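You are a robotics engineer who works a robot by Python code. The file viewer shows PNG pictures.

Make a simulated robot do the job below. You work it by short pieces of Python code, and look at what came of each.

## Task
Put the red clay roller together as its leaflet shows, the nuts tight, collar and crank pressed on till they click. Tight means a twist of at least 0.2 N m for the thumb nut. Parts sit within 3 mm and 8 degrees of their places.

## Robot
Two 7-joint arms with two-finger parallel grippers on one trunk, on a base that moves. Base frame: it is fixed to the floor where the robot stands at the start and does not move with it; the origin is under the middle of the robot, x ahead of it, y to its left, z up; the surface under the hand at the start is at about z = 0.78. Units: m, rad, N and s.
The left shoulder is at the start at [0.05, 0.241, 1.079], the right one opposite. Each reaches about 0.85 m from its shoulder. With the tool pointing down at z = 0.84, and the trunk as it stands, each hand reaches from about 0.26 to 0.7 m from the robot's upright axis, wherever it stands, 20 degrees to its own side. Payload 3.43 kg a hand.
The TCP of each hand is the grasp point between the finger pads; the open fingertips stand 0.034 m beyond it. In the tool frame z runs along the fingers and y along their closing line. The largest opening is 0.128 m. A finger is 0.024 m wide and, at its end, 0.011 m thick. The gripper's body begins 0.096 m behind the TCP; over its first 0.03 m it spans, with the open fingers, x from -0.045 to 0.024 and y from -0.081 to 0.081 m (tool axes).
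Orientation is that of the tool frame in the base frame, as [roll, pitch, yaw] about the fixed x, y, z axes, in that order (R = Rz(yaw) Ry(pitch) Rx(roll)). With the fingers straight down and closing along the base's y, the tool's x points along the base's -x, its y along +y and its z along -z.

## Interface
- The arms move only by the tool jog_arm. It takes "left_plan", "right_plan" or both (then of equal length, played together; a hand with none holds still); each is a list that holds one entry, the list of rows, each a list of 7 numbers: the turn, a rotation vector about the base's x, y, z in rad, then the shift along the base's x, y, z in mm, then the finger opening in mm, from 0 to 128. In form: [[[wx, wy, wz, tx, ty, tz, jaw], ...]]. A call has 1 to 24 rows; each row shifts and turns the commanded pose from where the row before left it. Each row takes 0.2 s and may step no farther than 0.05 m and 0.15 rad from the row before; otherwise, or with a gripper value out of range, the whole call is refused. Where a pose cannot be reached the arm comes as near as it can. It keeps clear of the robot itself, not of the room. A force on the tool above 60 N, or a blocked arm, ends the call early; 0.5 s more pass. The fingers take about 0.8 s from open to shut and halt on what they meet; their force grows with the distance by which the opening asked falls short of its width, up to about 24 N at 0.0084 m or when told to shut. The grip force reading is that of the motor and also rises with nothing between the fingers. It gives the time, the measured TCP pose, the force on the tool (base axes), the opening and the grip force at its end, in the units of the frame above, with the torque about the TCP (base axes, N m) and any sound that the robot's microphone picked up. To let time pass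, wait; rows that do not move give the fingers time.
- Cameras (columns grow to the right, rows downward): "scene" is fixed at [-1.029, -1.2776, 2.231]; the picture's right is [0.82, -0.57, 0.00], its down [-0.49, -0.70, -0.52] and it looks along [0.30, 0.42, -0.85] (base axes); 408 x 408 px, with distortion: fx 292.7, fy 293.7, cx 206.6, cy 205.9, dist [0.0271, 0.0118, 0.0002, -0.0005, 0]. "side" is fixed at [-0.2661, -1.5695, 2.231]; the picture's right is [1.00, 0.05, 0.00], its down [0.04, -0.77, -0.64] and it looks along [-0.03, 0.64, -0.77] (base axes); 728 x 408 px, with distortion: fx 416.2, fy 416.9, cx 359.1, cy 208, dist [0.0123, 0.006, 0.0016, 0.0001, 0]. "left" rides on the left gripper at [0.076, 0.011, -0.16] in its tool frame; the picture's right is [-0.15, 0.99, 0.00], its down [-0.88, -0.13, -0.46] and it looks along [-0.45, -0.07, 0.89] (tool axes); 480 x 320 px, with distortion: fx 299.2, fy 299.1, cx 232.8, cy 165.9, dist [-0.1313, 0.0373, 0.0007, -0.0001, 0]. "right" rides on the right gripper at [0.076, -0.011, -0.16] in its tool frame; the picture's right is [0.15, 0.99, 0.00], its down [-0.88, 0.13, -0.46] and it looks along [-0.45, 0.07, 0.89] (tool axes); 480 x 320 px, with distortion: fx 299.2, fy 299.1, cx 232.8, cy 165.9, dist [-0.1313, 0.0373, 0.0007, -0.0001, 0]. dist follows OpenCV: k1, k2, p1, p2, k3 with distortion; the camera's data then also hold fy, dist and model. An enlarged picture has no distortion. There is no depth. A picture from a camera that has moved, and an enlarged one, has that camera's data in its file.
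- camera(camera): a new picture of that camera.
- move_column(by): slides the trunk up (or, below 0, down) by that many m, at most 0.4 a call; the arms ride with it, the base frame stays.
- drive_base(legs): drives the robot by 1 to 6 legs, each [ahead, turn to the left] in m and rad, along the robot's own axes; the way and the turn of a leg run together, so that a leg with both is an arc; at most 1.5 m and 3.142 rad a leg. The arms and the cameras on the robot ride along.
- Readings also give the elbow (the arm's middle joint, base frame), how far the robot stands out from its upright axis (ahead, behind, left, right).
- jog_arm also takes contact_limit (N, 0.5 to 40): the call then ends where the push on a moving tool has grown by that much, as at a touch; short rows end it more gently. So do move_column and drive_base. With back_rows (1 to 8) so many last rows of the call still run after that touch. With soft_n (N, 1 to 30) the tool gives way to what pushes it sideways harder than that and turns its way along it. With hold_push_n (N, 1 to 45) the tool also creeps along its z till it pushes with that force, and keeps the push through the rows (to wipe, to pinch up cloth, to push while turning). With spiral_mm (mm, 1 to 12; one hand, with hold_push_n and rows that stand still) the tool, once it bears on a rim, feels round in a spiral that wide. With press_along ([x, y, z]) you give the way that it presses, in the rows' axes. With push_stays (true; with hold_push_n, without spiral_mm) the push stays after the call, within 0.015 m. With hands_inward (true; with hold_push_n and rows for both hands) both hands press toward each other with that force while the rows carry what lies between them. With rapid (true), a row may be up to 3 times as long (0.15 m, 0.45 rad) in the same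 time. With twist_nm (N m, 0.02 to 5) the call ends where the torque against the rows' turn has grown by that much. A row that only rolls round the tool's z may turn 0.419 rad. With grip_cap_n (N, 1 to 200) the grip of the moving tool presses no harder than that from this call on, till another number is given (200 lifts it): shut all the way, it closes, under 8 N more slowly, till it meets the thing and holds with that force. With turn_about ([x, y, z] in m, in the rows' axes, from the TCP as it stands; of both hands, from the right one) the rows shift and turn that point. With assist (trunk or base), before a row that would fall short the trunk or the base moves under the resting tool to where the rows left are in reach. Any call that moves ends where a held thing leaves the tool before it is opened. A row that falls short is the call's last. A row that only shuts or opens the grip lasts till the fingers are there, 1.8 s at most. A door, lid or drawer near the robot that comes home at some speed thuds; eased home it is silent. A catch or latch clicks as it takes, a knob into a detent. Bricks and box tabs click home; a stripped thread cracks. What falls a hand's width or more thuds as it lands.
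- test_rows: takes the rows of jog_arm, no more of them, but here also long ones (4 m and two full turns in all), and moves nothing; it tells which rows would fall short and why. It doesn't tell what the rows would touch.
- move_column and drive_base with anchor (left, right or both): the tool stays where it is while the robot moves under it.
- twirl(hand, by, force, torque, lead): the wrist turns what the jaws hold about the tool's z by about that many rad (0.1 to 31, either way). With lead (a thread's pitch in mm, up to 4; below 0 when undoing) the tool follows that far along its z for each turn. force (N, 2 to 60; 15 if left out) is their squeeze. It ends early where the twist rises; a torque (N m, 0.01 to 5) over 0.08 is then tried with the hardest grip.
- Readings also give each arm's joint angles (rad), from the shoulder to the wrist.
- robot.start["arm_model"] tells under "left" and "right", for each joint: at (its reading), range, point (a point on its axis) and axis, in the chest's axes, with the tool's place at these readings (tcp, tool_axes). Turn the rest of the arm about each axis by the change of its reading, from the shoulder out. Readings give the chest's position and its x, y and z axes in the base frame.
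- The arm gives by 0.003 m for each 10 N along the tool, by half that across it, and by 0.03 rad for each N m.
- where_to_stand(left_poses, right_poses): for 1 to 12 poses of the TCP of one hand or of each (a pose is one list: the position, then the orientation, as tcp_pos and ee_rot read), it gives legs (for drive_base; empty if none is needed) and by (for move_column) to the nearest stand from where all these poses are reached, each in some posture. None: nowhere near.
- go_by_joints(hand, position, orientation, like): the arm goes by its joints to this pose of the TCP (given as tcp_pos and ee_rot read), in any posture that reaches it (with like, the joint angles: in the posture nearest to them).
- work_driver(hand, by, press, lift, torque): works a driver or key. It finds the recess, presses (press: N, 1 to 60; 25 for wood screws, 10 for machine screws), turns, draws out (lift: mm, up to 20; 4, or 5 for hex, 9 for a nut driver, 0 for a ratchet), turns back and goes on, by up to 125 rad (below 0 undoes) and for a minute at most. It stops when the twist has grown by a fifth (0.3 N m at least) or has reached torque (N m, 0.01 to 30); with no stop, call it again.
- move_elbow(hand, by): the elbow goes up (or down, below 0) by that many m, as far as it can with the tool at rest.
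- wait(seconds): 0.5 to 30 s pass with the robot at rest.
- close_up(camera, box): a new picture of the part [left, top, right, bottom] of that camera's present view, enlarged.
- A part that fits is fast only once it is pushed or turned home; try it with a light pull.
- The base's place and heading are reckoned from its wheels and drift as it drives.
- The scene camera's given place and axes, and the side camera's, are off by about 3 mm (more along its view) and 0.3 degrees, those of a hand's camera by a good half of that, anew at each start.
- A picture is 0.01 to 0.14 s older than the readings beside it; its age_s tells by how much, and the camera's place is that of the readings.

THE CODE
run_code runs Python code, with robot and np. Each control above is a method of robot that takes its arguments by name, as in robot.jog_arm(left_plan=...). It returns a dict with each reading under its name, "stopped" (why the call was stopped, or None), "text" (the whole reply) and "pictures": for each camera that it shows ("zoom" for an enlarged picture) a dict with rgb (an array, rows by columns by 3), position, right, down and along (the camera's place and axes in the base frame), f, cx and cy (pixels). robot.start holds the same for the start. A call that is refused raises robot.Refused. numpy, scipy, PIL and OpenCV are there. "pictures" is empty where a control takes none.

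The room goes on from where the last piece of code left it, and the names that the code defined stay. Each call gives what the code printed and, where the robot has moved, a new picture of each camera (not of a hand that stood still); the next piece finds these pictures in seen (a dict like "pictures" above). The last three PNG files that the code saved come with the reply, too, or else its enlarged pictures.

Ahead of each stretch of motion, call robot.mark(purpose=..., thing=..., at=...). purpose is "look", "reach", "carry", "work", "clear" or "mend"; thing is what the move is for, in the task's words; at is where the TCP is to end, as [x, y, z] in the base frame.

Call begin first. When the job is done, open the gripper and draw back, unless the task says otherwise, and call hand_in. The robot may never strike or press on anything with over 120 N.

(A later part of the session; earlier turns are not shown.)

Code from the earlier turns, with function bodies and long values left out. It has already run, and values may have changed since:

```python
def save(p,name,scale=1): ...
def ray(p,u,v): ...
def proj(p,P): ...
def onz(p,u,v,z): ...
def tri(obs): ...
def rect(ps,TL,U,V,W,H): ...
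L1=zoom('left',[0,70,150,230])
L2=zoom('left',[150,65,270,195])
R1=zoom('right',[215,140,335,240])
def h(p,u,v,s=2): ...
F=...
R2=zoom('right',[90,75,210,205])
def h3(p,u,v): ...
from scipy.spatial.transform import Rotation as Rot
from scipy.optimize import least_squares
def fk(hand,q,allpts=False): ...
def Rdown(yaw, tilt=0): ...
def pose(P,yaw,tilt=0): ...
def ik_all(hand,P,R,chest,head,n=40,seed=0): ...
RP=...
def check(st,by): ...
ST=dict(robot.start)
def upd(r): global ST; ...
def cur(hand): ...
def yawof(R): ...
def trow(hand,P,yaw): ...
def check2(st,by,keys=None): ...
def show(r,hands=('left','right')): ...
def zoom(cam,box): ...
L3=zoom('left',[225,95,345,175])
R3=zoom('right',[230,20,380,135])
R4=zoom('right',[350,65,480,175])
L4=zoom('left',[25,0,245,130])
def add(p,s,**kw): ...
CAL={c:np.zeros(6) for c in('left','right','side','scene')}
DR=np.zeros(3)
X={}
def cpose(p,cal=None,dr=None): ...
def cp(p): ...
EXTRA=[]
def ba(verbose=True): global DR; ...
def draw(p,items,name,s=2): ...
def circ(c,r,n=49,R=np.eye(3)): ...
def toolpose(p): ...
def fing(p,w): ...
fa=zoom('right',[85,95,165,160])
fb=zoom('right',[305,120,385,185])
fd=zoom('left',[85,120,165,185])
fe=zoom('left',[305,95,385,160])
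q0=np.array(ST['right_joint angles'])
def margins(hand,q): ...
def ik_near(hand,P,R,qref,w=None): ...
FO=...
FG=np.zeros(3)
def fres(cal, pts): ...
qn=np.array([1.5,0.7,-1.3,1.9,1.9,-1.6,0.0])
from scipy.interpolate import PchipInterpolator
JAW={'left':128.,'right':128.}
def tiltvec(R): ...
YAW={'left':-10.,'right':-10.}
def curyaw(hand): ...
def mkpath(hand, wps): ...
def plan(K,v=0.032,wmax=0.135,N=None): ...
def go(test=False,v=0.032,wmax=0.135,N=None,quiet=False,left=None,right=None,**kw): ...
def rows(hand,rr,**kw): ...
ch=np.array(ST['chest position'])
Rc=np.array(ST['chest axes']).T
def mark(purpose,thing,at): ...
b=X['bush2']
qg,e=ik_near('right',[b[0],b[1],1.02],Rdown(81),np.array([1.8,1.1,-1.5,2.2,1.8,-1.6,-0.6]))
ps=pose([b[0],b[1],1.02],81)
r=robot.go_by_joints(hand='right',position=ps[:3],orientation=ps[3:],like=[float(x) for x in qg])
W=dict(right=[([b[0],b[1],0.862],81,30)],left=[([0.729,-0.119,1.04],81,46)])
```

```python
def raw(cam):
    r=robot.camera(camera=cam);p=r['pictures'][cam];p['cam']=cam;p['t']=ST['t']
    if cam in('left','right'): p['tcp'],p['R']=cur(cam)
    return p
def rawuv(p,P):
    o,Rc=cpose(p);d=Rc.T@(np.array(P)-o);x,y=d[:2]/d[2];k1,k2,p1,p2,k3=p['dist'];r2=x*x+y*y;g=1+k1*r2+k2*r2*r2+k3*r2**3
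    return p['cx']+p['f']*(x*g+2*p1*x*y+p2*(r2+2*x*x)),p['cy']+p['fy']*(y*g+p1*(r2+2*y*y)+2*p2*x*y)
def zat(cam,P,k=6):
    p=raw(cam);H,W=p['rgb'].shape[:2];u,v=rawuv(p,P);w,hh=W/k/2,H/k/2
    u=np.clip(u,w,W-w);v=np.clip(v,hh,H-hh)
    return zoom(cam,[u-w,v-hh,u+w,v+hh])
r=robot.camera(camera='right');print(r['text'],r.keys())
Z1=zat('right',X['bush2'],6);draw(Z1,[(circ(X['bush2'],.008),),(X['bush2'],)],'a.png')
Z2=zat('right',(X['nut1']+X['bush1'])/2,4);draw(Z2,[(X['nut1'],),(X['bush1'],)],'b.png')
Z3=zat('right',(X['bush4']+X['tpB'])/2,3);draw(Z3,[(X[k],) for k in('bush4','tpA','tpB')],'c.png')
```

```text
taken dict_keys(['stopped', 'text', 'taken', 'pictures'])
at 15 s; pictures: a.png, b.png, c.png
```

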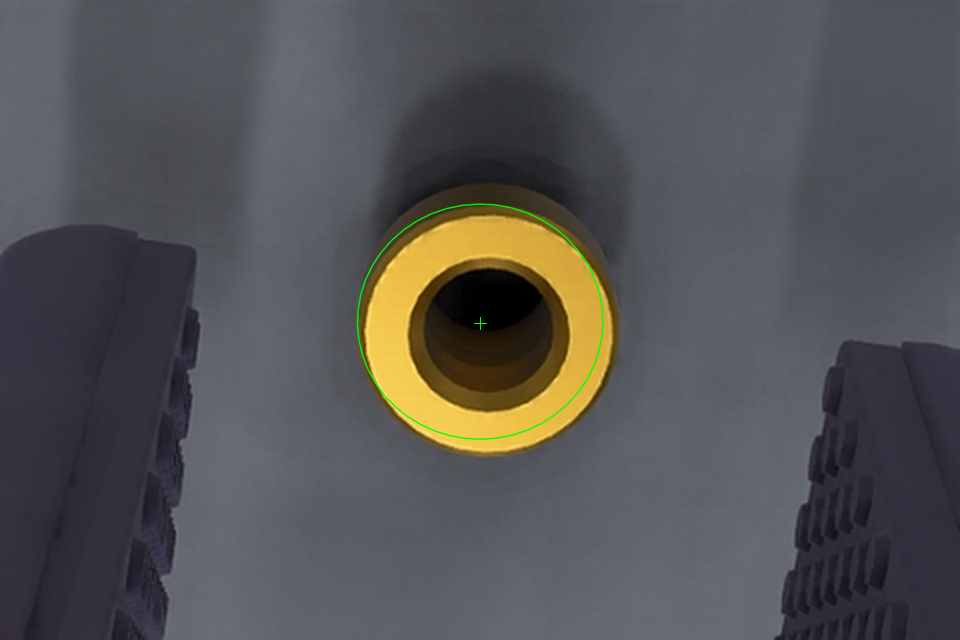

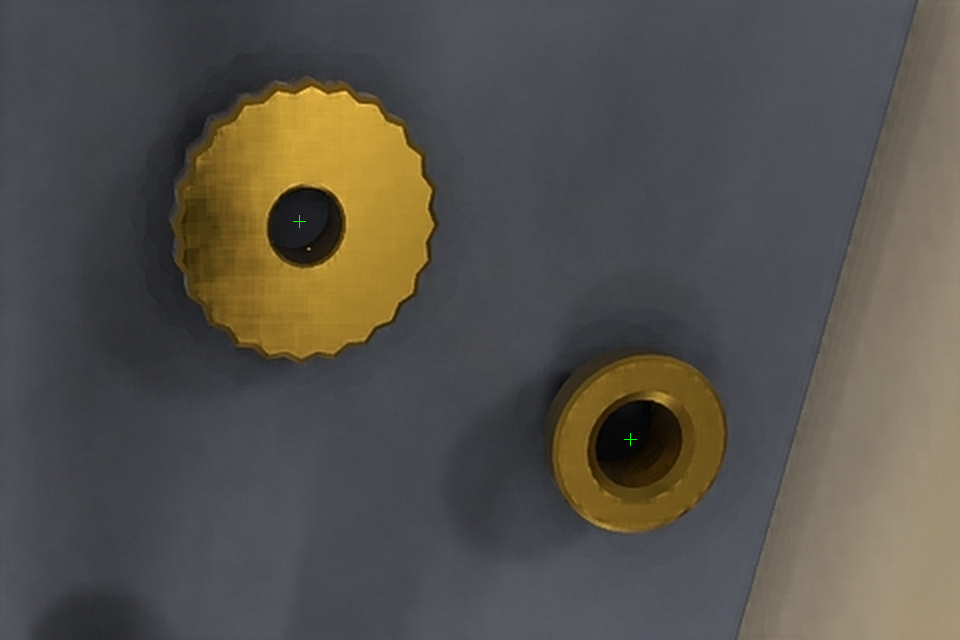

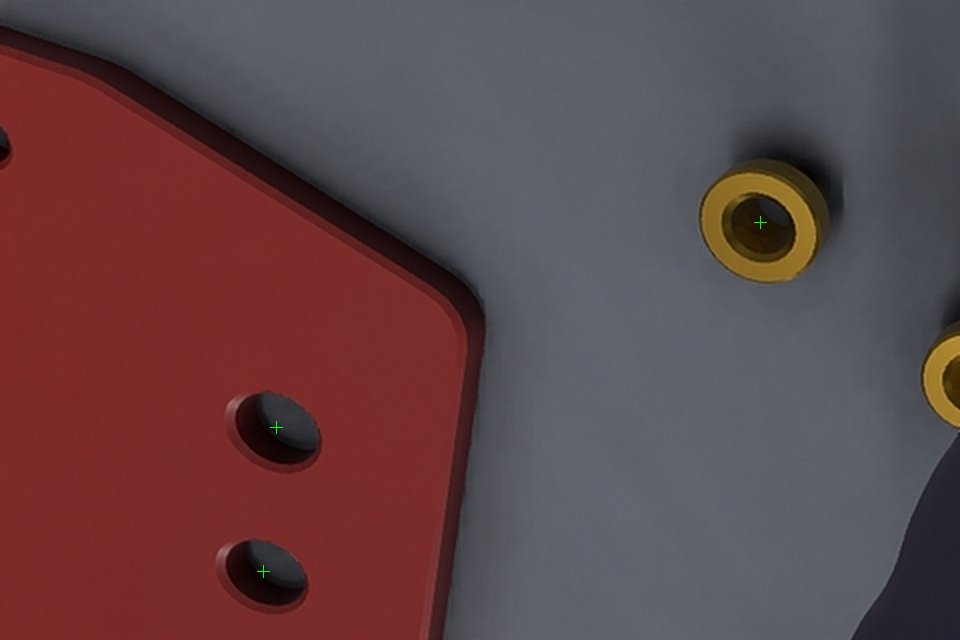

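```python
add(Z1,2,bush2=(488.5,334));add(Z2,2,nut1=(306,225.5),bush1=(640,447));add(Z3,2,bush4=(759,227),tpB=(273,431),tpA=(262,576))
Z4=zat('left',(X['rolAt']+[0.004,0.03,-0.02]),2.6);draw(Z4,[(X[k],) for k in('rolAt','rolAs')],'a.png',3)
Z5=zat('left',(X['gear2']+X['hub'])/2,4);draw(Z5,[(X[k],) for k in('gear2','hub','knob')],'b.png',3)
Z6=zat('side',[0.45,-0.49,0.81],6);save(Z6,'c.png',2)
```

```text
at 15 s; pictures: a.png, b.png, c.png
```

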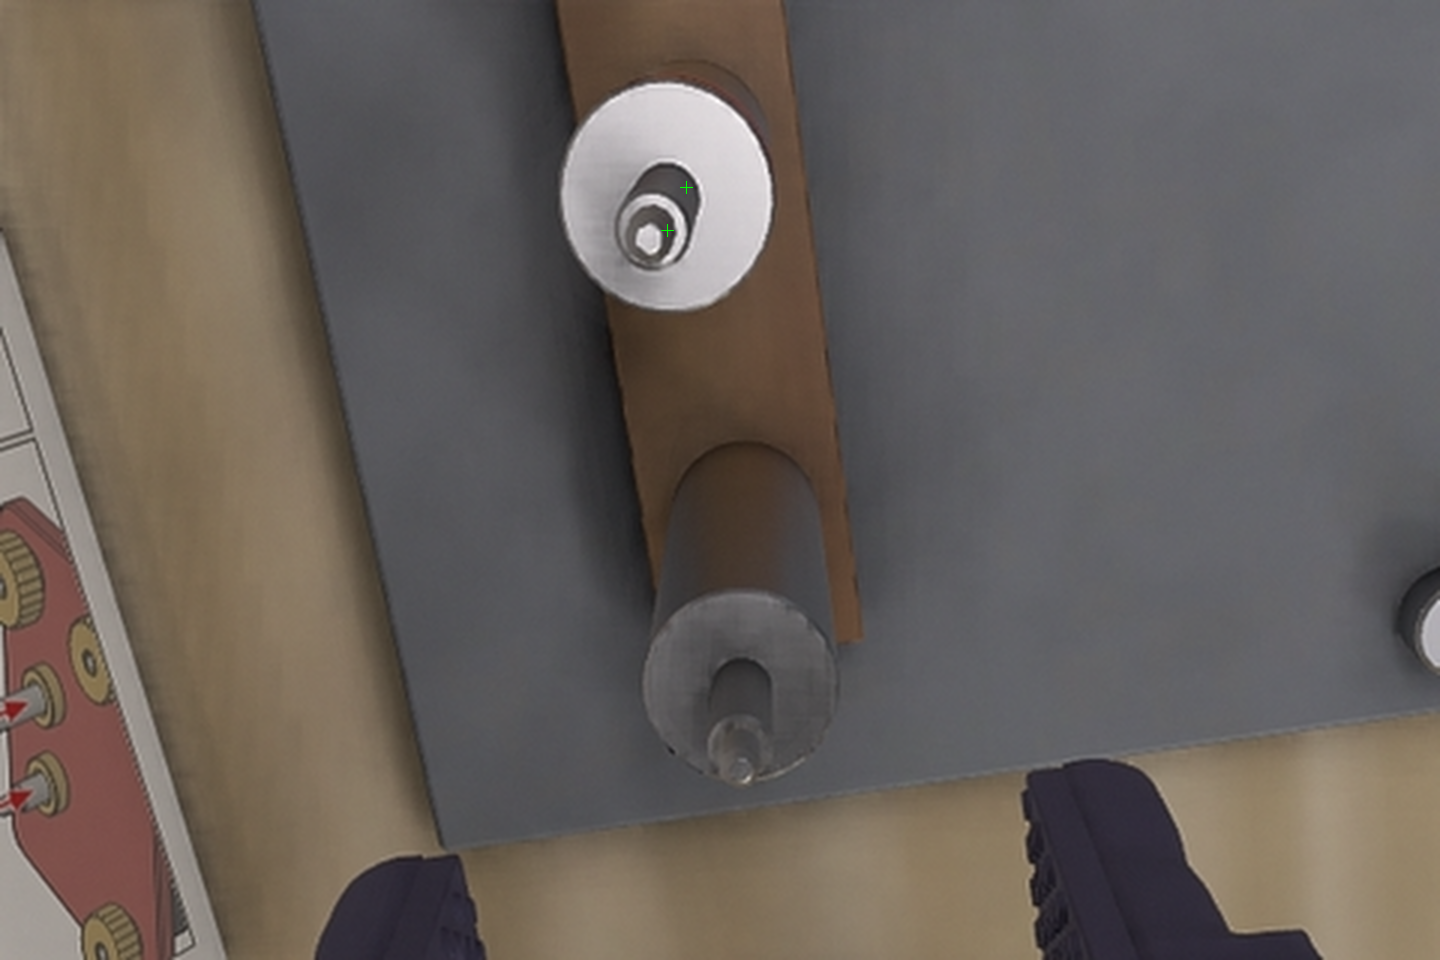

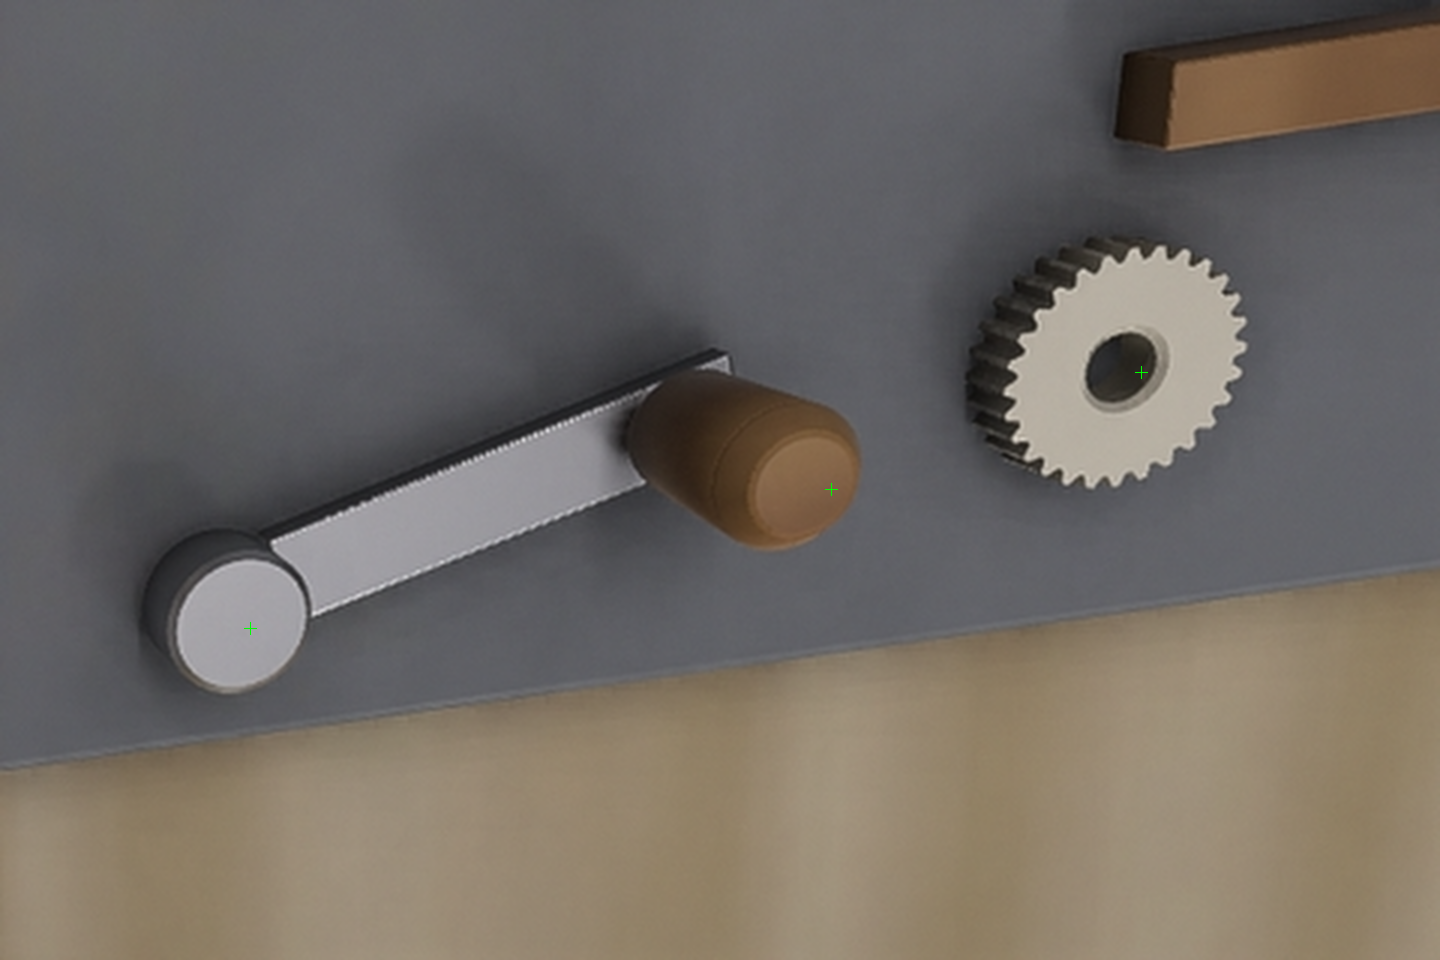

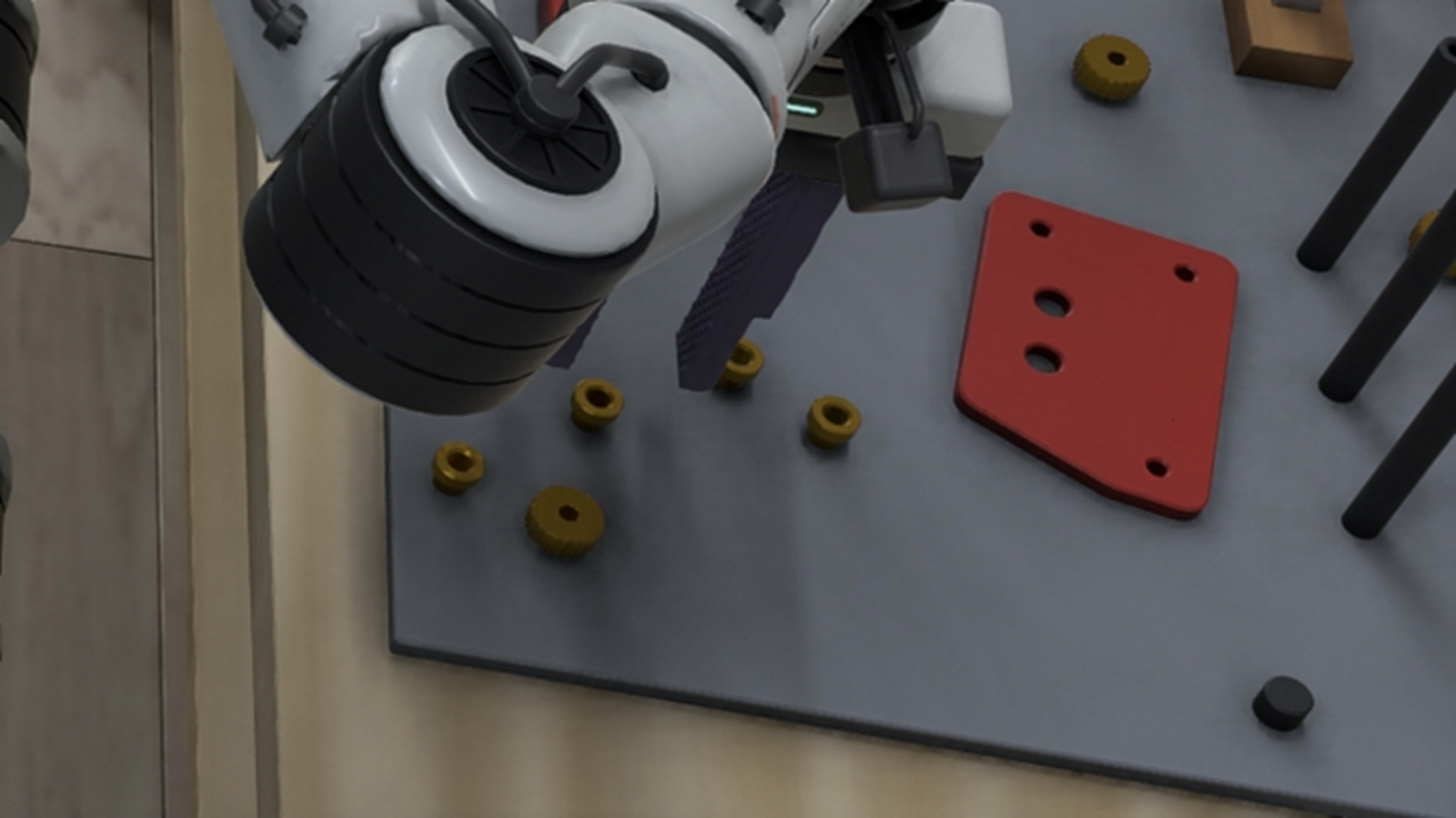

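```python
add(Z4,3,rolAt=(648,238),rolAs=(667,196),rolBs=(740,687),rolBt=(741,769))
add(Z5,3,gear2=(1127,368),hub=(241,623),knob=(804,487))
D=ba()
for k in('rolAt','rolAs','gear2','hub','bush2','nut1','bush4'):print(k,D[k])
for p in (Z1,Z4,R3,L3):
    Rc_=np.array([p['right'],p['down'],p['along']]).T;print(p['R'].T@(p['position']-p['tcp']),Rot.from_matrix(p['R'].T@Rc_).as_rotvec())
```

```text
holeA [ 0.483  -0.3247  0.8046] sd [0.3 0.4 1. ] worst ('l7', [-0.02, -0.31])
holeB [ 0.4873 -0.2975  0.8048] sd [0.3 0.4 0.9] worst ('l7', [-0.19, -0.27])
rod2t [ 0.4858 -0.3589  0.9444] sd [0.3 0.3 0.8] worst ('s0', [0.32, -0.77])
rod3t [ 0.452  -0.259   0.9432] sd [0.4 0.5 0.9] worst ('s0', [-0.24, 0.03])
gear1 [ 0.5624 -0.3234  0.7985] sd [0.4 0.4 1. ] worst ('l0', [0.07, -0.33])
tpA [ 0.5827 -0.4247  0.7968] sd [0.4 0.4 1. ] worst ('s0', [0.07, -0.58])
tpB [ 0.5728 -0.4505  0.7967] sd [0.4 0.4 1. ] worst ('l0', [-0.22, -0.63])
tp2 [ 0.5869 -0.3911  0.7968] sd [0.5 0.5 1.1] worst ('l0', [-0.32, -0.98])
tp3 [ 0.5999 -0.4967  0.7967] sd [0.5 0.5 1.1] worst ('l0', [-0.17, -1.36])
hub [ 0.6119 -0.0576  0.801 ] sd [0.3 0.4 1. ] worst ('s0', [0.62, 0.15])
bush1 [ 0.3541 -0.5114  0.8021] sd [0.2 0.3 0.9] worst ('r7', [0.37, -0.59])
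bush2 [ 0.4081 -0.4808  0.8017] sd [0.2 0.3 0.9] worst ('r7', [0.43, -0.42])
bush3 [ 0.4617 -0.4594  0.8015] sd [0.4 0.4 1. ] worst ('r0', [-0.15, 0.68])
bush4 [ 0.4902 -0.4838  0.8017] sd [0.3 0.3 1. ] worst ('r0', [0.1, 1.11])
nut1 [ 0.3874 -0.5322  0.8029] sd [0.2 0.2 1. ] worst ('l7', [-0.51, 0.07])
nut2 [ 0.6325 -0.3128  0.803 ] sd [0.6 0.6 1.2] worst ('s0', [-0.4, -0.21])
sp1t [ 0.6879 -0.3932  0.9047] sd [1.7 1.7 2.1] worst ('s0', [-0.02, -0.09])
sp2t [ 0.6777 -0.4534  0.9061] sd [1.6 1.6 2.1] worst ('s0', [0.03, 0.14])
sp3t [ 0.6687 -0.5123  0.9058] sd [1.6 1.5 2.1] worst ('s0', [-0.02, -0.13])
collar [ 0.6156 -0.5923  0.7989] sd [0.6 0.5 1.1] worst ('l7', [-0.01, 0.43])
strip1t [ 0.7118 -0.2359  0.9179] sd [0.6 0.4 1.2] worst ('s0', [0.7, 0.47])
strip2t [ 0.7041 -0.2852  0.9178] sd [0.5 0.3 1.1] worst ('s0', [-0.04, 0.5])
tp1 [ 0.6334 -0.4093  0.7969] sd [0.6 0.6 1.2] worst ('s0', [-0.37, -0.3])
gear2 [ 0.503  -0.0558  0.7981] sd [0.4 0.4 1. ] worst ('s0', [0.13, 0.24])
knob [ 0.5542 -0.0635  0.8287] sd [0.4 0.4 1. ] worst ('s0', [1.12, 0.55])
rod1t [ 0.4374 -0.3493  0.9422] sd [0.7 1.2 1.6] worst ('s0', [-0.17, -0.65])
rolAt [ 0.722  -0.1765  0.9661] sd [0.3 0.2 1.1] worst ('s0', [0.14, 0.56])
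rolAs [ 0.7217 -0.1768  0.9154] sd [0.3 0.3 1.2] worst ('s0', [-0.21, 0.88])
rolBt [ 0.731  -0.1175  0.9521] sd [0.3 0.5 1.4] worst ('s0', [0.12, 0.09])
rolBs [ 0.7314 -0.1174  0.9164] sd [0.4 0.5 1.4] worst ('s0', [0.17, 0.13])
left [ 0.1887 -0.8792 -0.2524 -1.6653  0.938   2.2507] sd [0.2 0.4 0.7 1.  0.8 0.7]
right [ 0.016   1.2923  1.499   1.9766 -0.4824  1.2615] sd [0.2 0.4 0.7 1.2 1.  0.8]
side [ 0.9123 -1.4198  1.7736 -0.2449  0.2848  2.9342] sd [2.3 2.5 2.4 1.3 1.2 1.4]
scene [-0.764  -2.2427  2.6828  3.7598 -1.8264  5.4597] sd [2.7 2.8 2.8 1.3 1.3 1.6]
drift [0.0017 0.0051 0.0069] rms 0.5596868928756922
rolAt [('l7', [0.1, 0.14]), ('s0', [0.14, 0.56]), ('l14', [0.14, -0.01])]
rolAs [('l7', [0.25, 0.39]), ('s0', [-0.21, 0.88]), ('l14', [0.26, -0.07])]
gear2 [('s0', [0.13, 0.24]), ('l0', [-0.21, -0.03]), ('l14', [0.01, 0.09])]
hub [('s0', [0.09, -0.29]), ('l0', [-0.2, -0.44]), ('s0', [0.62, 0.15]), ('l14', [-0.04, 0.06])]
bush2 [('s0', [-0.19, 0.32]), ('s0', [-0.47, 0.05]), ('r0', [-0.05, 0.29]), ('r7', [0.43, -0.42]), ('l7', [-0.47, -0.26]), ('r14', [-0.07, -0.02])]
nut1 [('s0', [0.01, 0.26]), ('s0', [0.12, 0.06]), ('r7', [0.11, -0.43]), ('l7', [-0.51, 0.07]), ('r14', [-0.08, 0.04])]
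bush4 [('s0', [0.01, 0.1]), ('s0', [-0.2, 0.06]), ('r0', [0.1, 1.11]), ('r7', [0.09, 0.01]), ('l7', [-0.0, 0.13]), ('r14', [0.17, -0.09])]
[ 0.0758 -0.0112 -0.1606] [-0.3898 -0.3352  1.3959]
[ 0.0762  0.0101 -0.1606] [-0.3469 -0.4046  1.6806]
[ 0.0761 -0.0115 -0.1601] [-0.3886 -0.338   1.3941]
[ 0.076   0.0113 -0.1597] [-0.3492 -0.405   1.6841]
at 15 s; pictures: none, as the robot has not moved
```

```python
def camR(p):
    Rc=np.array([p['right'],p['down'],p['along']]).T;U,_,Vt=np.linalg.svd(Rc);return U@Vt
MOUNT={}
for hd,pp in(('left',[L3,L4]),('right',[R3,R4])):
    p0=robot.start['pictures'][hd];P0=np.array(robot.start[hd+'_tcp_pos']);R0=Rot.from_euler('xyz',robot.start[hd+'_ee_rot']).as_matrix()
    ts=[R0.T@(p0['position']-P0),pp[0]['R'].T@(pp[0]['position']-pp[0]['tcp'])];Rs=[R0.T@camR(p0),pp[0]['R'].T@camR(pp[0])]
    print(hd,ts,[Rot.from_matrix(x).as_rotvec() for x in Rs])
    MOUNT[hd]=(np.array([.076,.011 if hd=='left' else -.011,-.16]),Rot.from_matrix(Rs).mean().as_matrix())
r=robot.wait(seconds=0.5);show(r)
for hd in('left','right'):
    p=raw(hd);print(p['R'].T@(p['position']-p['tcp']),Rot.from_matrix(p['R'].T@camR(p)).as_rotvec(),p['position'])
print(Z1['position'],Z4['position'])
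```

```text
left [array([ 0.0755,  0.0114, -0.1596]), array([ 0.076 ,  0.0113, -0.1597])] [array([-0.3506, -0.4029,  1.6802]), array([-0.3492, -0.405 ,  1.6841])]
right [array([ 0.0748, -0.01  , -0.1597]), array([ 0.0761, -0.0115, -0.1601])] [array([-0.3883, -0.3385,  1.3977]), array([-0.3886, -0.338 ,  1.3941])]
t 15.2 stopped None
left [ 0.7274 -0.1182  1.0413] yaw 81.28 z [-0.0024  0.0014 -1.    ] F [0.2, -0.4, -0.2] T [-0.03, -0.01, 0.02] w 0.046 g 0.0 q [1.946, 0.335, -1.826, 1.175, -1.196, 1.595, -0.749]
right [ 0.4091 -0.4808  0.8622] yaw 80.99 z [-0.0067  0.     -1.    ] F [-0.3, 0.5, 0.5] T [0.01, -0.02, 0.01] w 0.0296 g 0.0 q [1.686, 1.319, -1.95, 2.379, 1.4, -1.372, -0.517]
[ 0.0763  0.01   -0.1607] [-0.347  -0.4043  1.6799] [ 0.7063 -0.1923  1.2019]
[ 0.0758 -0.0112 -0.1605] [-0.3899 -0.3352  1.3959] [ 0.4094 -0.5574  1.0227]
[ 0.4094 -0.5574  1.0228] [ 0.7062 -0.1922  1.2018]
at 15 s; pictures: scene, right, left, side
```

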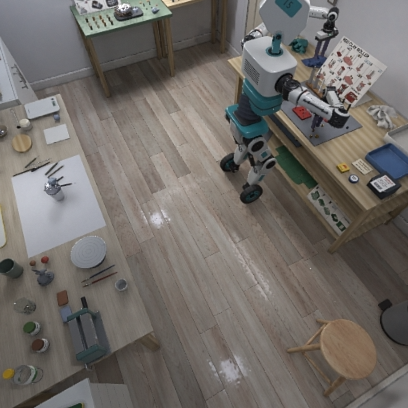

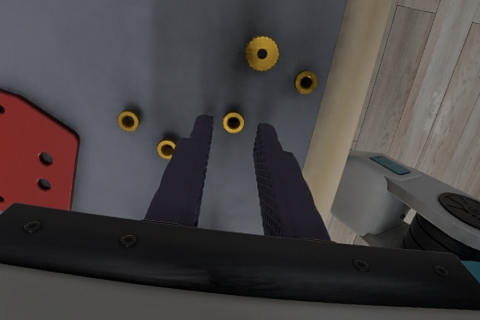

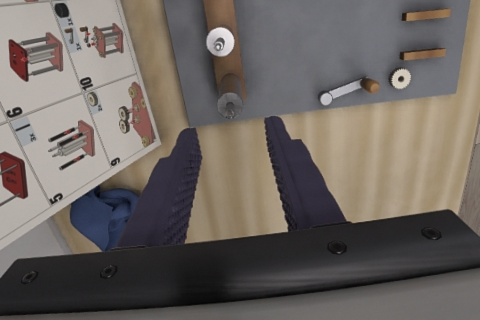

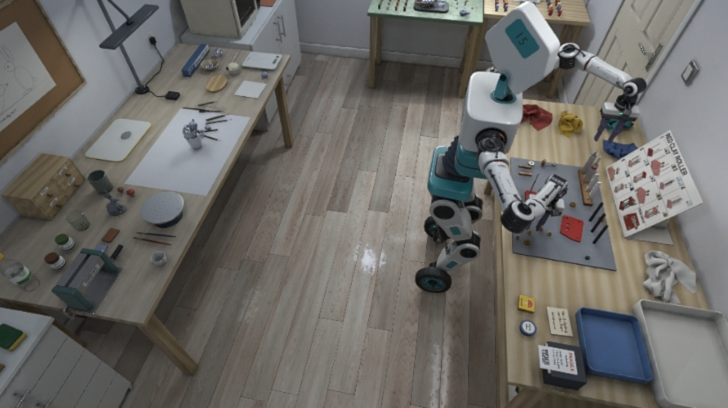

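```python
for p,hd in((L1,'left'),(L2,'left'),(R1,'right'),(R2,'right')):
    p['tcp']=np.array(robot.start[hd+'_tcp_pos']);p['R']=Rot.from_euler('xyz',robot.start[hd+'_ee_rot']).as_matrix()
MOUNT['left']=(np.array([.076,.011,-.16]),Rot.from_rotvec([-0.3489,-0.4041,1.6814]).as_matrix())
MOUNT['right']=(np.array([.076,-.011,-.16]),Rot.from_rotvec([-0.3889,-0.3372,1.3959]).as_matrix())
def camtool(p):
    t,M=MOUNT[p['cam']];R=camR(p)@M.T;return p['position']-R@t,R
SH={}
def skey(p): return (p['cam'],round(p['t'],1))
def cpose(p,cal=None,dr=None,sh=None):
    cal=CAL if cal is None else cal; dr=DR if dr is None else dr; sh=SH if sh is None else sh
    if '_R' not in p: p['_R']=camR(p)
    Rc=p['_R'];o=np.array(p['position'])
    s=sh.get(skey(p))
    if s is not None: o=o+s[:3];Rc=Rot.from_rotvec(s[3:]).as_matrix()@Rc
    c=cal[p['cam']]; o=o+Rc@c[:3]; Rc=Rc@Rot.from_rotvec(c[3:]).as_matrix()
    if p['cam'] in('side','scene') or p['t']==0:
        Rd=Rot.from_rotvec([0,0,dr[2]]).as_matrix();c0=np.array([.5,-.3,0]);o=Rd@(o-c0)+c0+[dr[0],dr[1],0];Rc=Rd@Rc
    return o,Rc
def cam_in_tool(hd,cal=None):
    cal=CAL if cal is None else cal;t,M=MOUNT[hd];c=cal[hd];return t+M@c[:3],M@Rot.from_rotvec(c[3:]).as_matrix()
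def fres(cal,pts):
    r=[];J=[]
    for (p,u,v),sx,sy in FO:
        o,Rc=cam_in_tool(p['cam'],cal);P=np.array([sx*.0117,sy*p.get('w',.1282)/2,.034]);d=Rc.T@(P-o)
        n=np.array([[1,0,-d[0]/d[2]],[0,1,-d[1]/d[2]]])@Rc.T@np.diag([sx,sy,1])
        r+=list(np.array([p['cx']+p['f']*d[0]/d[2]-u,p['cy']+p['f']*d[1]/d[2]-v])*d[2]/p['f']/0.00015);J+=list(n/0.00015)
    J=np.vstack([J,np.diag(1/np.array([.0005,.0005,.0007]))]);r=np.r_[r,0,0,0]
    s=np.linalg.lstsq(J,-r,rcond=None)[0];FG[:]=s
    return r+J@s
EXTRA[:]=[fres]
SIG=[0.0005,0.002]
def ba(verbose=True):
    global DR
    keys=[k for k in F if len(F[k])>=2];cams=list(CAL)
    shots=sorted({skey(p) for k in keys for p,u,v in F[k] if p['cam'] in('left','right')});ns=len(shots);o0=27+6*ns
    x0=np.r_[np.concatenate([CAL[c] for c in cams]),DR,np.concatenate([SH.get(s,np.zeros(6)) for s in shots]),np.concatenate([X[k] if k in X else tri([(cp(p),u,v) for p,u,v in F[k]])[0] for k in keys])]
    pics={};obs=[]
    for i,k in enumerate(keys):
        for p,u,v in F[k]:
            pics.setdefault(id(p),(len(pics),p));obs.append((i,pics[id(p)][0],(u-p['cx'])/p['f'],(v-p['cy'])/p['f'],p['f']))
    obs=np.array(obs);ii=obs[:,0].astype(int);jj=obs[:,1].astype(int);pl=[p for _,p in pics.values()]
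    def res(x,det=False):
        cal={c:x[6*i:6*i+6] for i,c in enumerate(cams)};dr=x[24:27];sh={s:x[27+6*i:33+6*i] for i,s in enumerate(shots)}
        P=x[o0:].reshape(-1,3);cache={}
        for p in pl:
            if skey(p) not in cache: cache[skey(p)]=cpose(p,cal,dr,sh)
        O=np.array([cache[skey(p)][0] for p in pl]);RR=np.array([cache[skey(p)][1] for p in pl])
        d=np.einsum('nji,nj->ni',RR[jj],P[ii]-O[jj]);e=d[:,:2]-obs[:,2:4]*d[:,2:]
        if det:
            D={}
            for n in range(len(obs)): p=pl[jj[n]];D.setdefault(keys[ii[n]],[]).append((p['cam'][:2]+str(int(p['t'])),np.round(e[n]*1000,2).tolist()))
            return D
        out=[(e/np.hypot(0.6*d[:,2]/obs[:,4],0.0001)[:,None]).ravel()]
        for c in cams:
            s=1 if c in('side','scene') else 0.55
            out+=[cal[c][:3]/(0.003*s),cal[c][3:]/(0.0045*s)]
        out+=[dr/[0.01,0.01,0.02],(x[27:o0].reshape(-1,6)/np.repeat(SIG,3)).ravel()]
        for fn in EXTRA: out.append(fn(cal,dict(zip(keys,P))))
        return np.concatenate(out)
    s=least_squares(res,x0,x_scale=1e-3,loss='soft_l1',f_scale=2,max_nfev=15)
    for i,c in enumerate(cams): CAL[c]=s.x[6*i:6*i+6]
    for i,c in enumerate(shots): SH[c]=s.x[27+6*i:33+6*i]
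    DR=s.x[24:27];D=res(s.x,True);sd=np.sqrt(np.diag(np.linalg.inv(s.jac.T@s.jac)))
    for i,k in enumerate(keys):
        X[k]=s.x[o0+3*i:o0+3+3*i]
        if verbose is True or (verbose and k in verbose): print(k,X[k],'sd',np.round(sd[o0+3*i:o0+3+3*i]*1000,1),'worst',max(D[k],key=lambda a:np.hypot(*a[1])))
    for i,c in enumerate(cams[:2]): print(c,CAL[c]*1000,'sd',np.round(sd[6*i:6*i+6]*1000,1))
    print('rms',np.sqrt(np.mean(s.fun**2)),'cost',s.cost)
    return D
D=ba();print(FG*1000,fres(CAL,X))
for p in (L1,R1,L3,R3,Z4,Z1):
    P,R=camtool(p);print(skey(p),SH[skey(p)]*1000,'read-cam',(p['tcp']-P)*1000,Rot.from_matrix(p['R']@R.T).as_rotvec()*1000)
```

```text
holeA [ 0.4834 -0.3254  0.8048] sd [0.5 0.6 1.2] worst ('le0', [0.08, 0.41])
holeB [ 0.4877 -0.2981  0.8049] sd [0.5 0.6 1.2] worst ('le0', [0.02, 0.48])
rod2t [ 0.4861 -0.3594  0.9443] sd [0.5 0.5 1. ] worst ('si0', [0.36, -0.51])
rod3t [ 0.4522 -0.2593  0.9431] sd [0.6 0.6 1.1] worst ('si0', [-0.17, 0.02])
gear1 [ 0.5628 -0.324   0.7985] sd [0.6 0.6 1.3] worst ('le0', [0.13, 0.23])
tpA [ 0.583  -0.4254  0.7968] sd [0.6 0.6 1.2] worst ('le7', [-0.02, -0.19])
tpB [ 0.5732 -0.4512  0.7968] sd [0.6 0.6 1.2] worst ('si0', [0.21, -0.02])
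tp2 [ 0.5873 -0.3917  0.7971] sd [0.6 0.6 1.3] worst ('le0', [-0.26, -0.28])
tp3 [ 0.6005 -0.4973  0.7971] sd [0.6 0.6 1.3] worst ('le0', [-0.11, -0.48])
hub [ 0.6115 -0.058   0.8014] sd [0.8 0.7 1.4] worst ('sc0', [0.36, 0.03])
bush1 [ 0.3548 -0.5122  0.8022] sd [0.6 0.5 1.2] worst ('si0', [0.13, -0.34])
bush2 [ 0.4088 -0.4817  0.8021] sd [0.5 0.5 1.2] worst ('le7', [-0.27, -0.14])
bush3 [ 0.4622 -0.4602  0.802 ] sd [0.6 0.5 1.2] worst ('ri0', [-0.14, 0.31])
bush4 [ 0.4906 -0.4847  0.8021] sd [0.5 0.5 1.2] worst ('ri0', [0.06, 0.52])
nut1 [ 0.3881 -0.5329  0.8032] sd [0.5 0.5 1.2] worst ('sc0', [0.19, 0.06])
nut2 [ 0.6329 -0.3132  0.8033] sd [0.7 0.7 1.4] worst ('sc0', [-0.45, -0.31])
sp1t [ 0.6882 -0.3935  0.9053] sd [1.3 1.4 1.9] worst ('sc0', [-0.03, -0.18])
sp2t [ 0.6782 -0.4537  0.9067] sd [1.3 1.3 1.9] worst ('sc0', [0.01, 0.07])
sp3t [ 0.6693 -0.5126  0.9063] sd [1.3 1.2 1.9] worst ('sc0', [-0.03, -0.17])
collar [ 0.6164 -0.5929  0.7996] sd [0.7 0.7 1.4] worst ('le7', [0.04, 0.24])
strip1t [ 0.7122 -0.2358  0.9182] sd [0.7 0.6 1.3] worst ('sc0', [0.63, 0.25])
strip2t [ 0.7046 -0.2852  0.9182] sd [0.6 0.5 1.3] worst ('sc0', [-0.07, 0.29])
tp1 [ 0.634  -0.4097  0.7974] sd [0.7 0.7 1.4] worst ('sc0', [-0.35, -0.38])
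gear2 [ 0.5027 -0.0562  0.7983] sd [0.8 0.7 1.4] worst ('le0', [-0.17, -0.02])
knob [ 0.5539 -0.0639  0.8289] sd [0.8 0.7 1.4] worst ('sc0', [0.85, 0.39])
rod1t [ 0.4376 -0.35    0.9423] sd [0.7 1.1 1.6] worst ('sc0', [-0.07, -0.43])
rolAt [ 0.7215 -0.1766  0.9676] sd [0.6 0.5 1.3] worst ('si0', [0.15, -0.07])
rolAs [ 0.7212 -0.1769  0.9168] sd [0.7 0.6 1.4] worst ('si0', [-0.22, 0.29])
rolBt [ 0.7304 -0.1179  0.9531] sd [0.7 0.7 1.5] worst ('si0', [-0.02, -0.01])
rolBs [ 0.7308 -0.1178  0.9174] sd [0.7 0.7 1.6] worst ('si0', [0.01, 0.01])
left [ 0.599  -0.6904 -0.0489 -0.4172 -0.4931  0.7238] sd [0.4 0.4 0.9 1.6 1.6 1. ]
right [-0.5089  0.8834  1.2115  0.3643 -0.5396  0.2518] sd [0.4 0.5 0.9 1.9 1.7 1. ]
rms 0.41215117915557226 cost 24.48173290458845
[ 0.1301  0.6726 -0.1794] [-0.4105  1.1727 -0.0444 -0.9858  0.8997  0.1503 -0.35    0.0186  0.0578 -1.2998  0.5261  1.2117 -0.3262  0.3007 -0.4751 -0.4048  0.2603  1.3452 -0.2563]
('left', 0) [ 0.0561 -0.0186 -0.1301  0.0828  0.6632 -0.5931] read-cam [-0.546  -0.7468  0.3861] [-1.4508  0.4752 -1.5062]
('right', 0) [-0.1057 -0.0271  0.2159 -1.3145 -0.3168  1.8362] read-cam [-1.3088 -0.7357  0.2545] [0.7589 0.3331 2.016 ]
('left', 7.3) [ 0.0348  0.1653  0.9102 -0.3608 -1.5704  0.7969] read-cam [-0.0797 -0.0793  0.2661] [-0.1502  0.6026  2.79  ]
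('right', 7.3) [ 0.1356  0.0187 -0.2521  0.4607  0.2253 -1.7881] read-cam [ 0.1753  0.5373 -0.1328] [ 1.1377  0.3078 -1.5668]
('left', 14.7) [-0.2838 -0.0025  0.0173  0.3667  1.2908 -0.5976] read-cam [-1.1016  0.5096 -0.4898] [ 1.2248  1.4409 -0.5273]
('right', 14.7) [ 0.0989 -0.195  -0.5932 -1.3788  0.1782 -0.3331] read-cam [ 0.0696 -0.0972 -0.555 ] [ 0.592  -1.8688 -0.4945]
at 15 s; pictures: none, as the robot has not moved
```

```python
def camtool(p):
    t,M=MOUNT[p['cam']];R=camR(p)@M.T;o=np.array(p['position']);s=SH.get(skey(p))
    if s is not None: o=o+s[:3];R=Rot.from_rotvec(s[3:]).as_matrix()@R
    return o-R@t,R
POSE={}
def cur(hand):
    if hand in POSE and POSE[hand][0]==ST['t']: return POSE[hand][1].copy(),POSE[hand][2].copy()
    return np.array(ST[hand+'_tcp_pos'],float),Rot.from_euler('xyz',ST[hand+'_ee_rot']).as_matrix()
def sync(p):
    hd=p['cam'];P,R=camtool(p);Rr=Rot.from_euler('xyz',ST[hd+'_ee_rot']).as_matrix()
    Rm=Rot.from_matrix([R,Rr]).mean().as_matrix()
    tip=P+R[:,2]*0.034
    POSE[hd]=(ST['t'],tip-Rm[:,2]*0.034,Rm);return POSE[hd][1:]
def at(p,u,v,z,s=2): return onz(cp(p),*h(p,u,v,s)[1:],z)
def intool(p,P):
    T,R=camtool(p);return R.T@(np.array(P)-T)
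def attool(p,u,v,zt,s=2):
    o,Rc=cam_in_tool(p['cam']);_,u,v=h(p,u,v,s);d=Rc@np.array([(u-p['cx'])/p['f'],(v-p['cy'])/p['f'],1]);return o+d*(zt-o[2])/d[2]
Z1n=dict(Z1);sync(Z1);b=at(Z1,488.5,334,0.802);print(b,cur('right')[0])
mark('reach','first bush',[b[0],b[1],0.8317])
go(right=[([b[0],b[1],0.8317],81,27)],v=0.015)
rows('right',[[0,0,0,0,0,0,0]]);
Z=zat('right',b,6);P,R=camtool(Z);print(P,R[:,2]);draw(Z,[(circ(b,.008),),(b,),(P+R[:,2]*(P[2]-b[2]),(255,0,0))],'a.png')
```

```text
[ 0.4087 -0.4817  0.802 ] [ 0.4091 -0.4812  0.8621]
t 16.7 stopped None
right [ 0.4086 -0.4806  0.8347] yaw 80.94 z [ 0.0028  0.0076 -1.    ] F [0.0, -0.3, 0.1] T [0.0, -0.03, 0.02] w 0.0275 g 0.0 q [1.609, 1.307, -1.986, 2.354, 1.306, -1.293, -0.506]
  > right joints allow a turn about the tool's z of: [3.491, -2.443]
t 17.3 stopped None
right [ 0.4086 -0.4806  0.8347] yaw 80.94 z [ 0.0028  0.0076 -1.    ] F [0.2, -0.2, 0.3] T [-0.04, 0.0, 0.01] w 0.0158 g 23.9 q [1.609, 1.307, -1.986, 2.354, 1.306, -1.293, -0.506]
  > right joints allow a turn about the tool's z of: [3.491, -2.443]
[ 0.4094 -0.479   0.8327] [ 0.0027  0.0063 -1.    ]
at 17 s; pictures: scene, right, side, a.png
```

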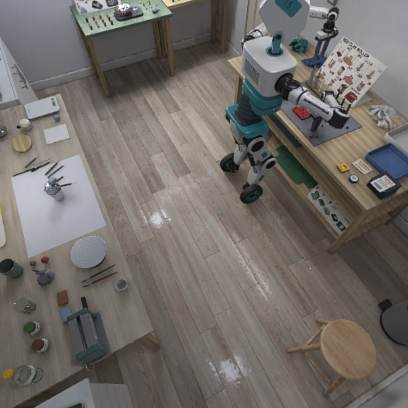

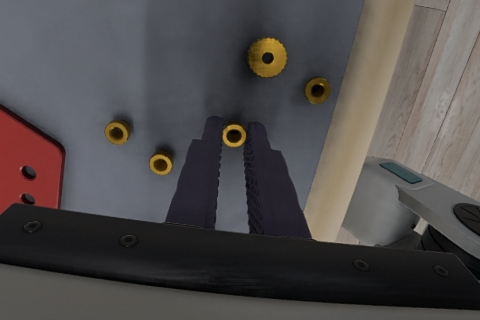

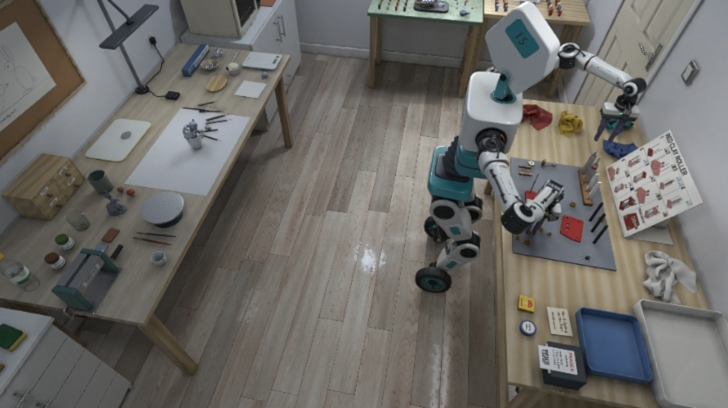

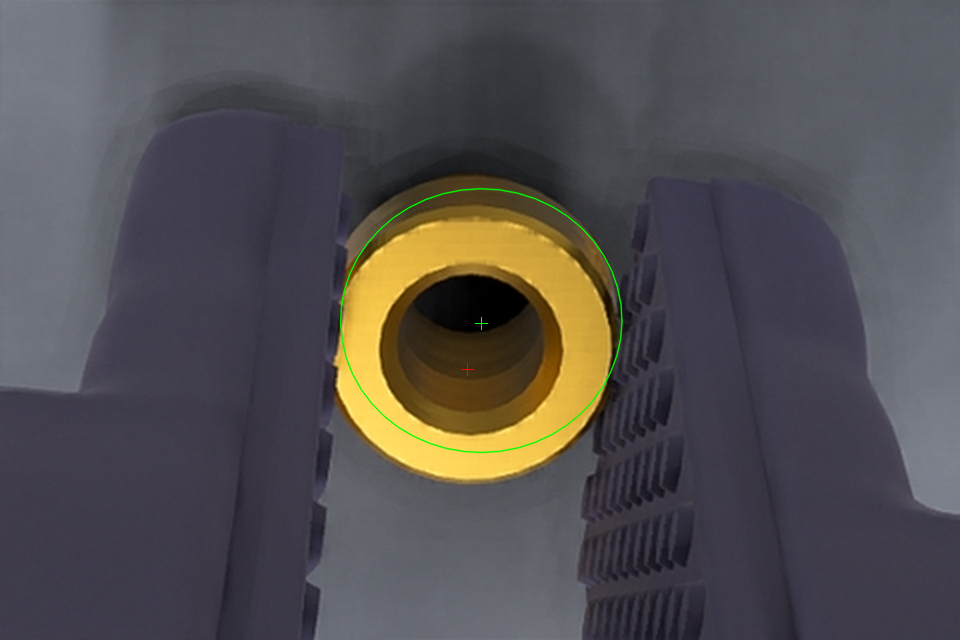

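```python
Za=zat('right',(X['nut1']+X['bush1'])/2,4);draw(Za,[(X['nut1'],),(X['bush1'],)],'a.png')
Zb=zat('right',(X['bush4']+X['bush3'])/2,4);draw(Zb,[(X['bush3'],),(X['bush4'],)],'b.png')
Zc=zat('side',[0.41,-0.48,0.81],6);save(Zc,'c.png',2)
for i in range(3): print(raw('right')['position'])
```

```text
[ 0.408  -0.5568  0.9922]
[ 0.408  -0.5568  0.9922]
[ 0.408  -0.5568  0.9922]
at 17 s; pictures: a.png, b.png, c.png
```

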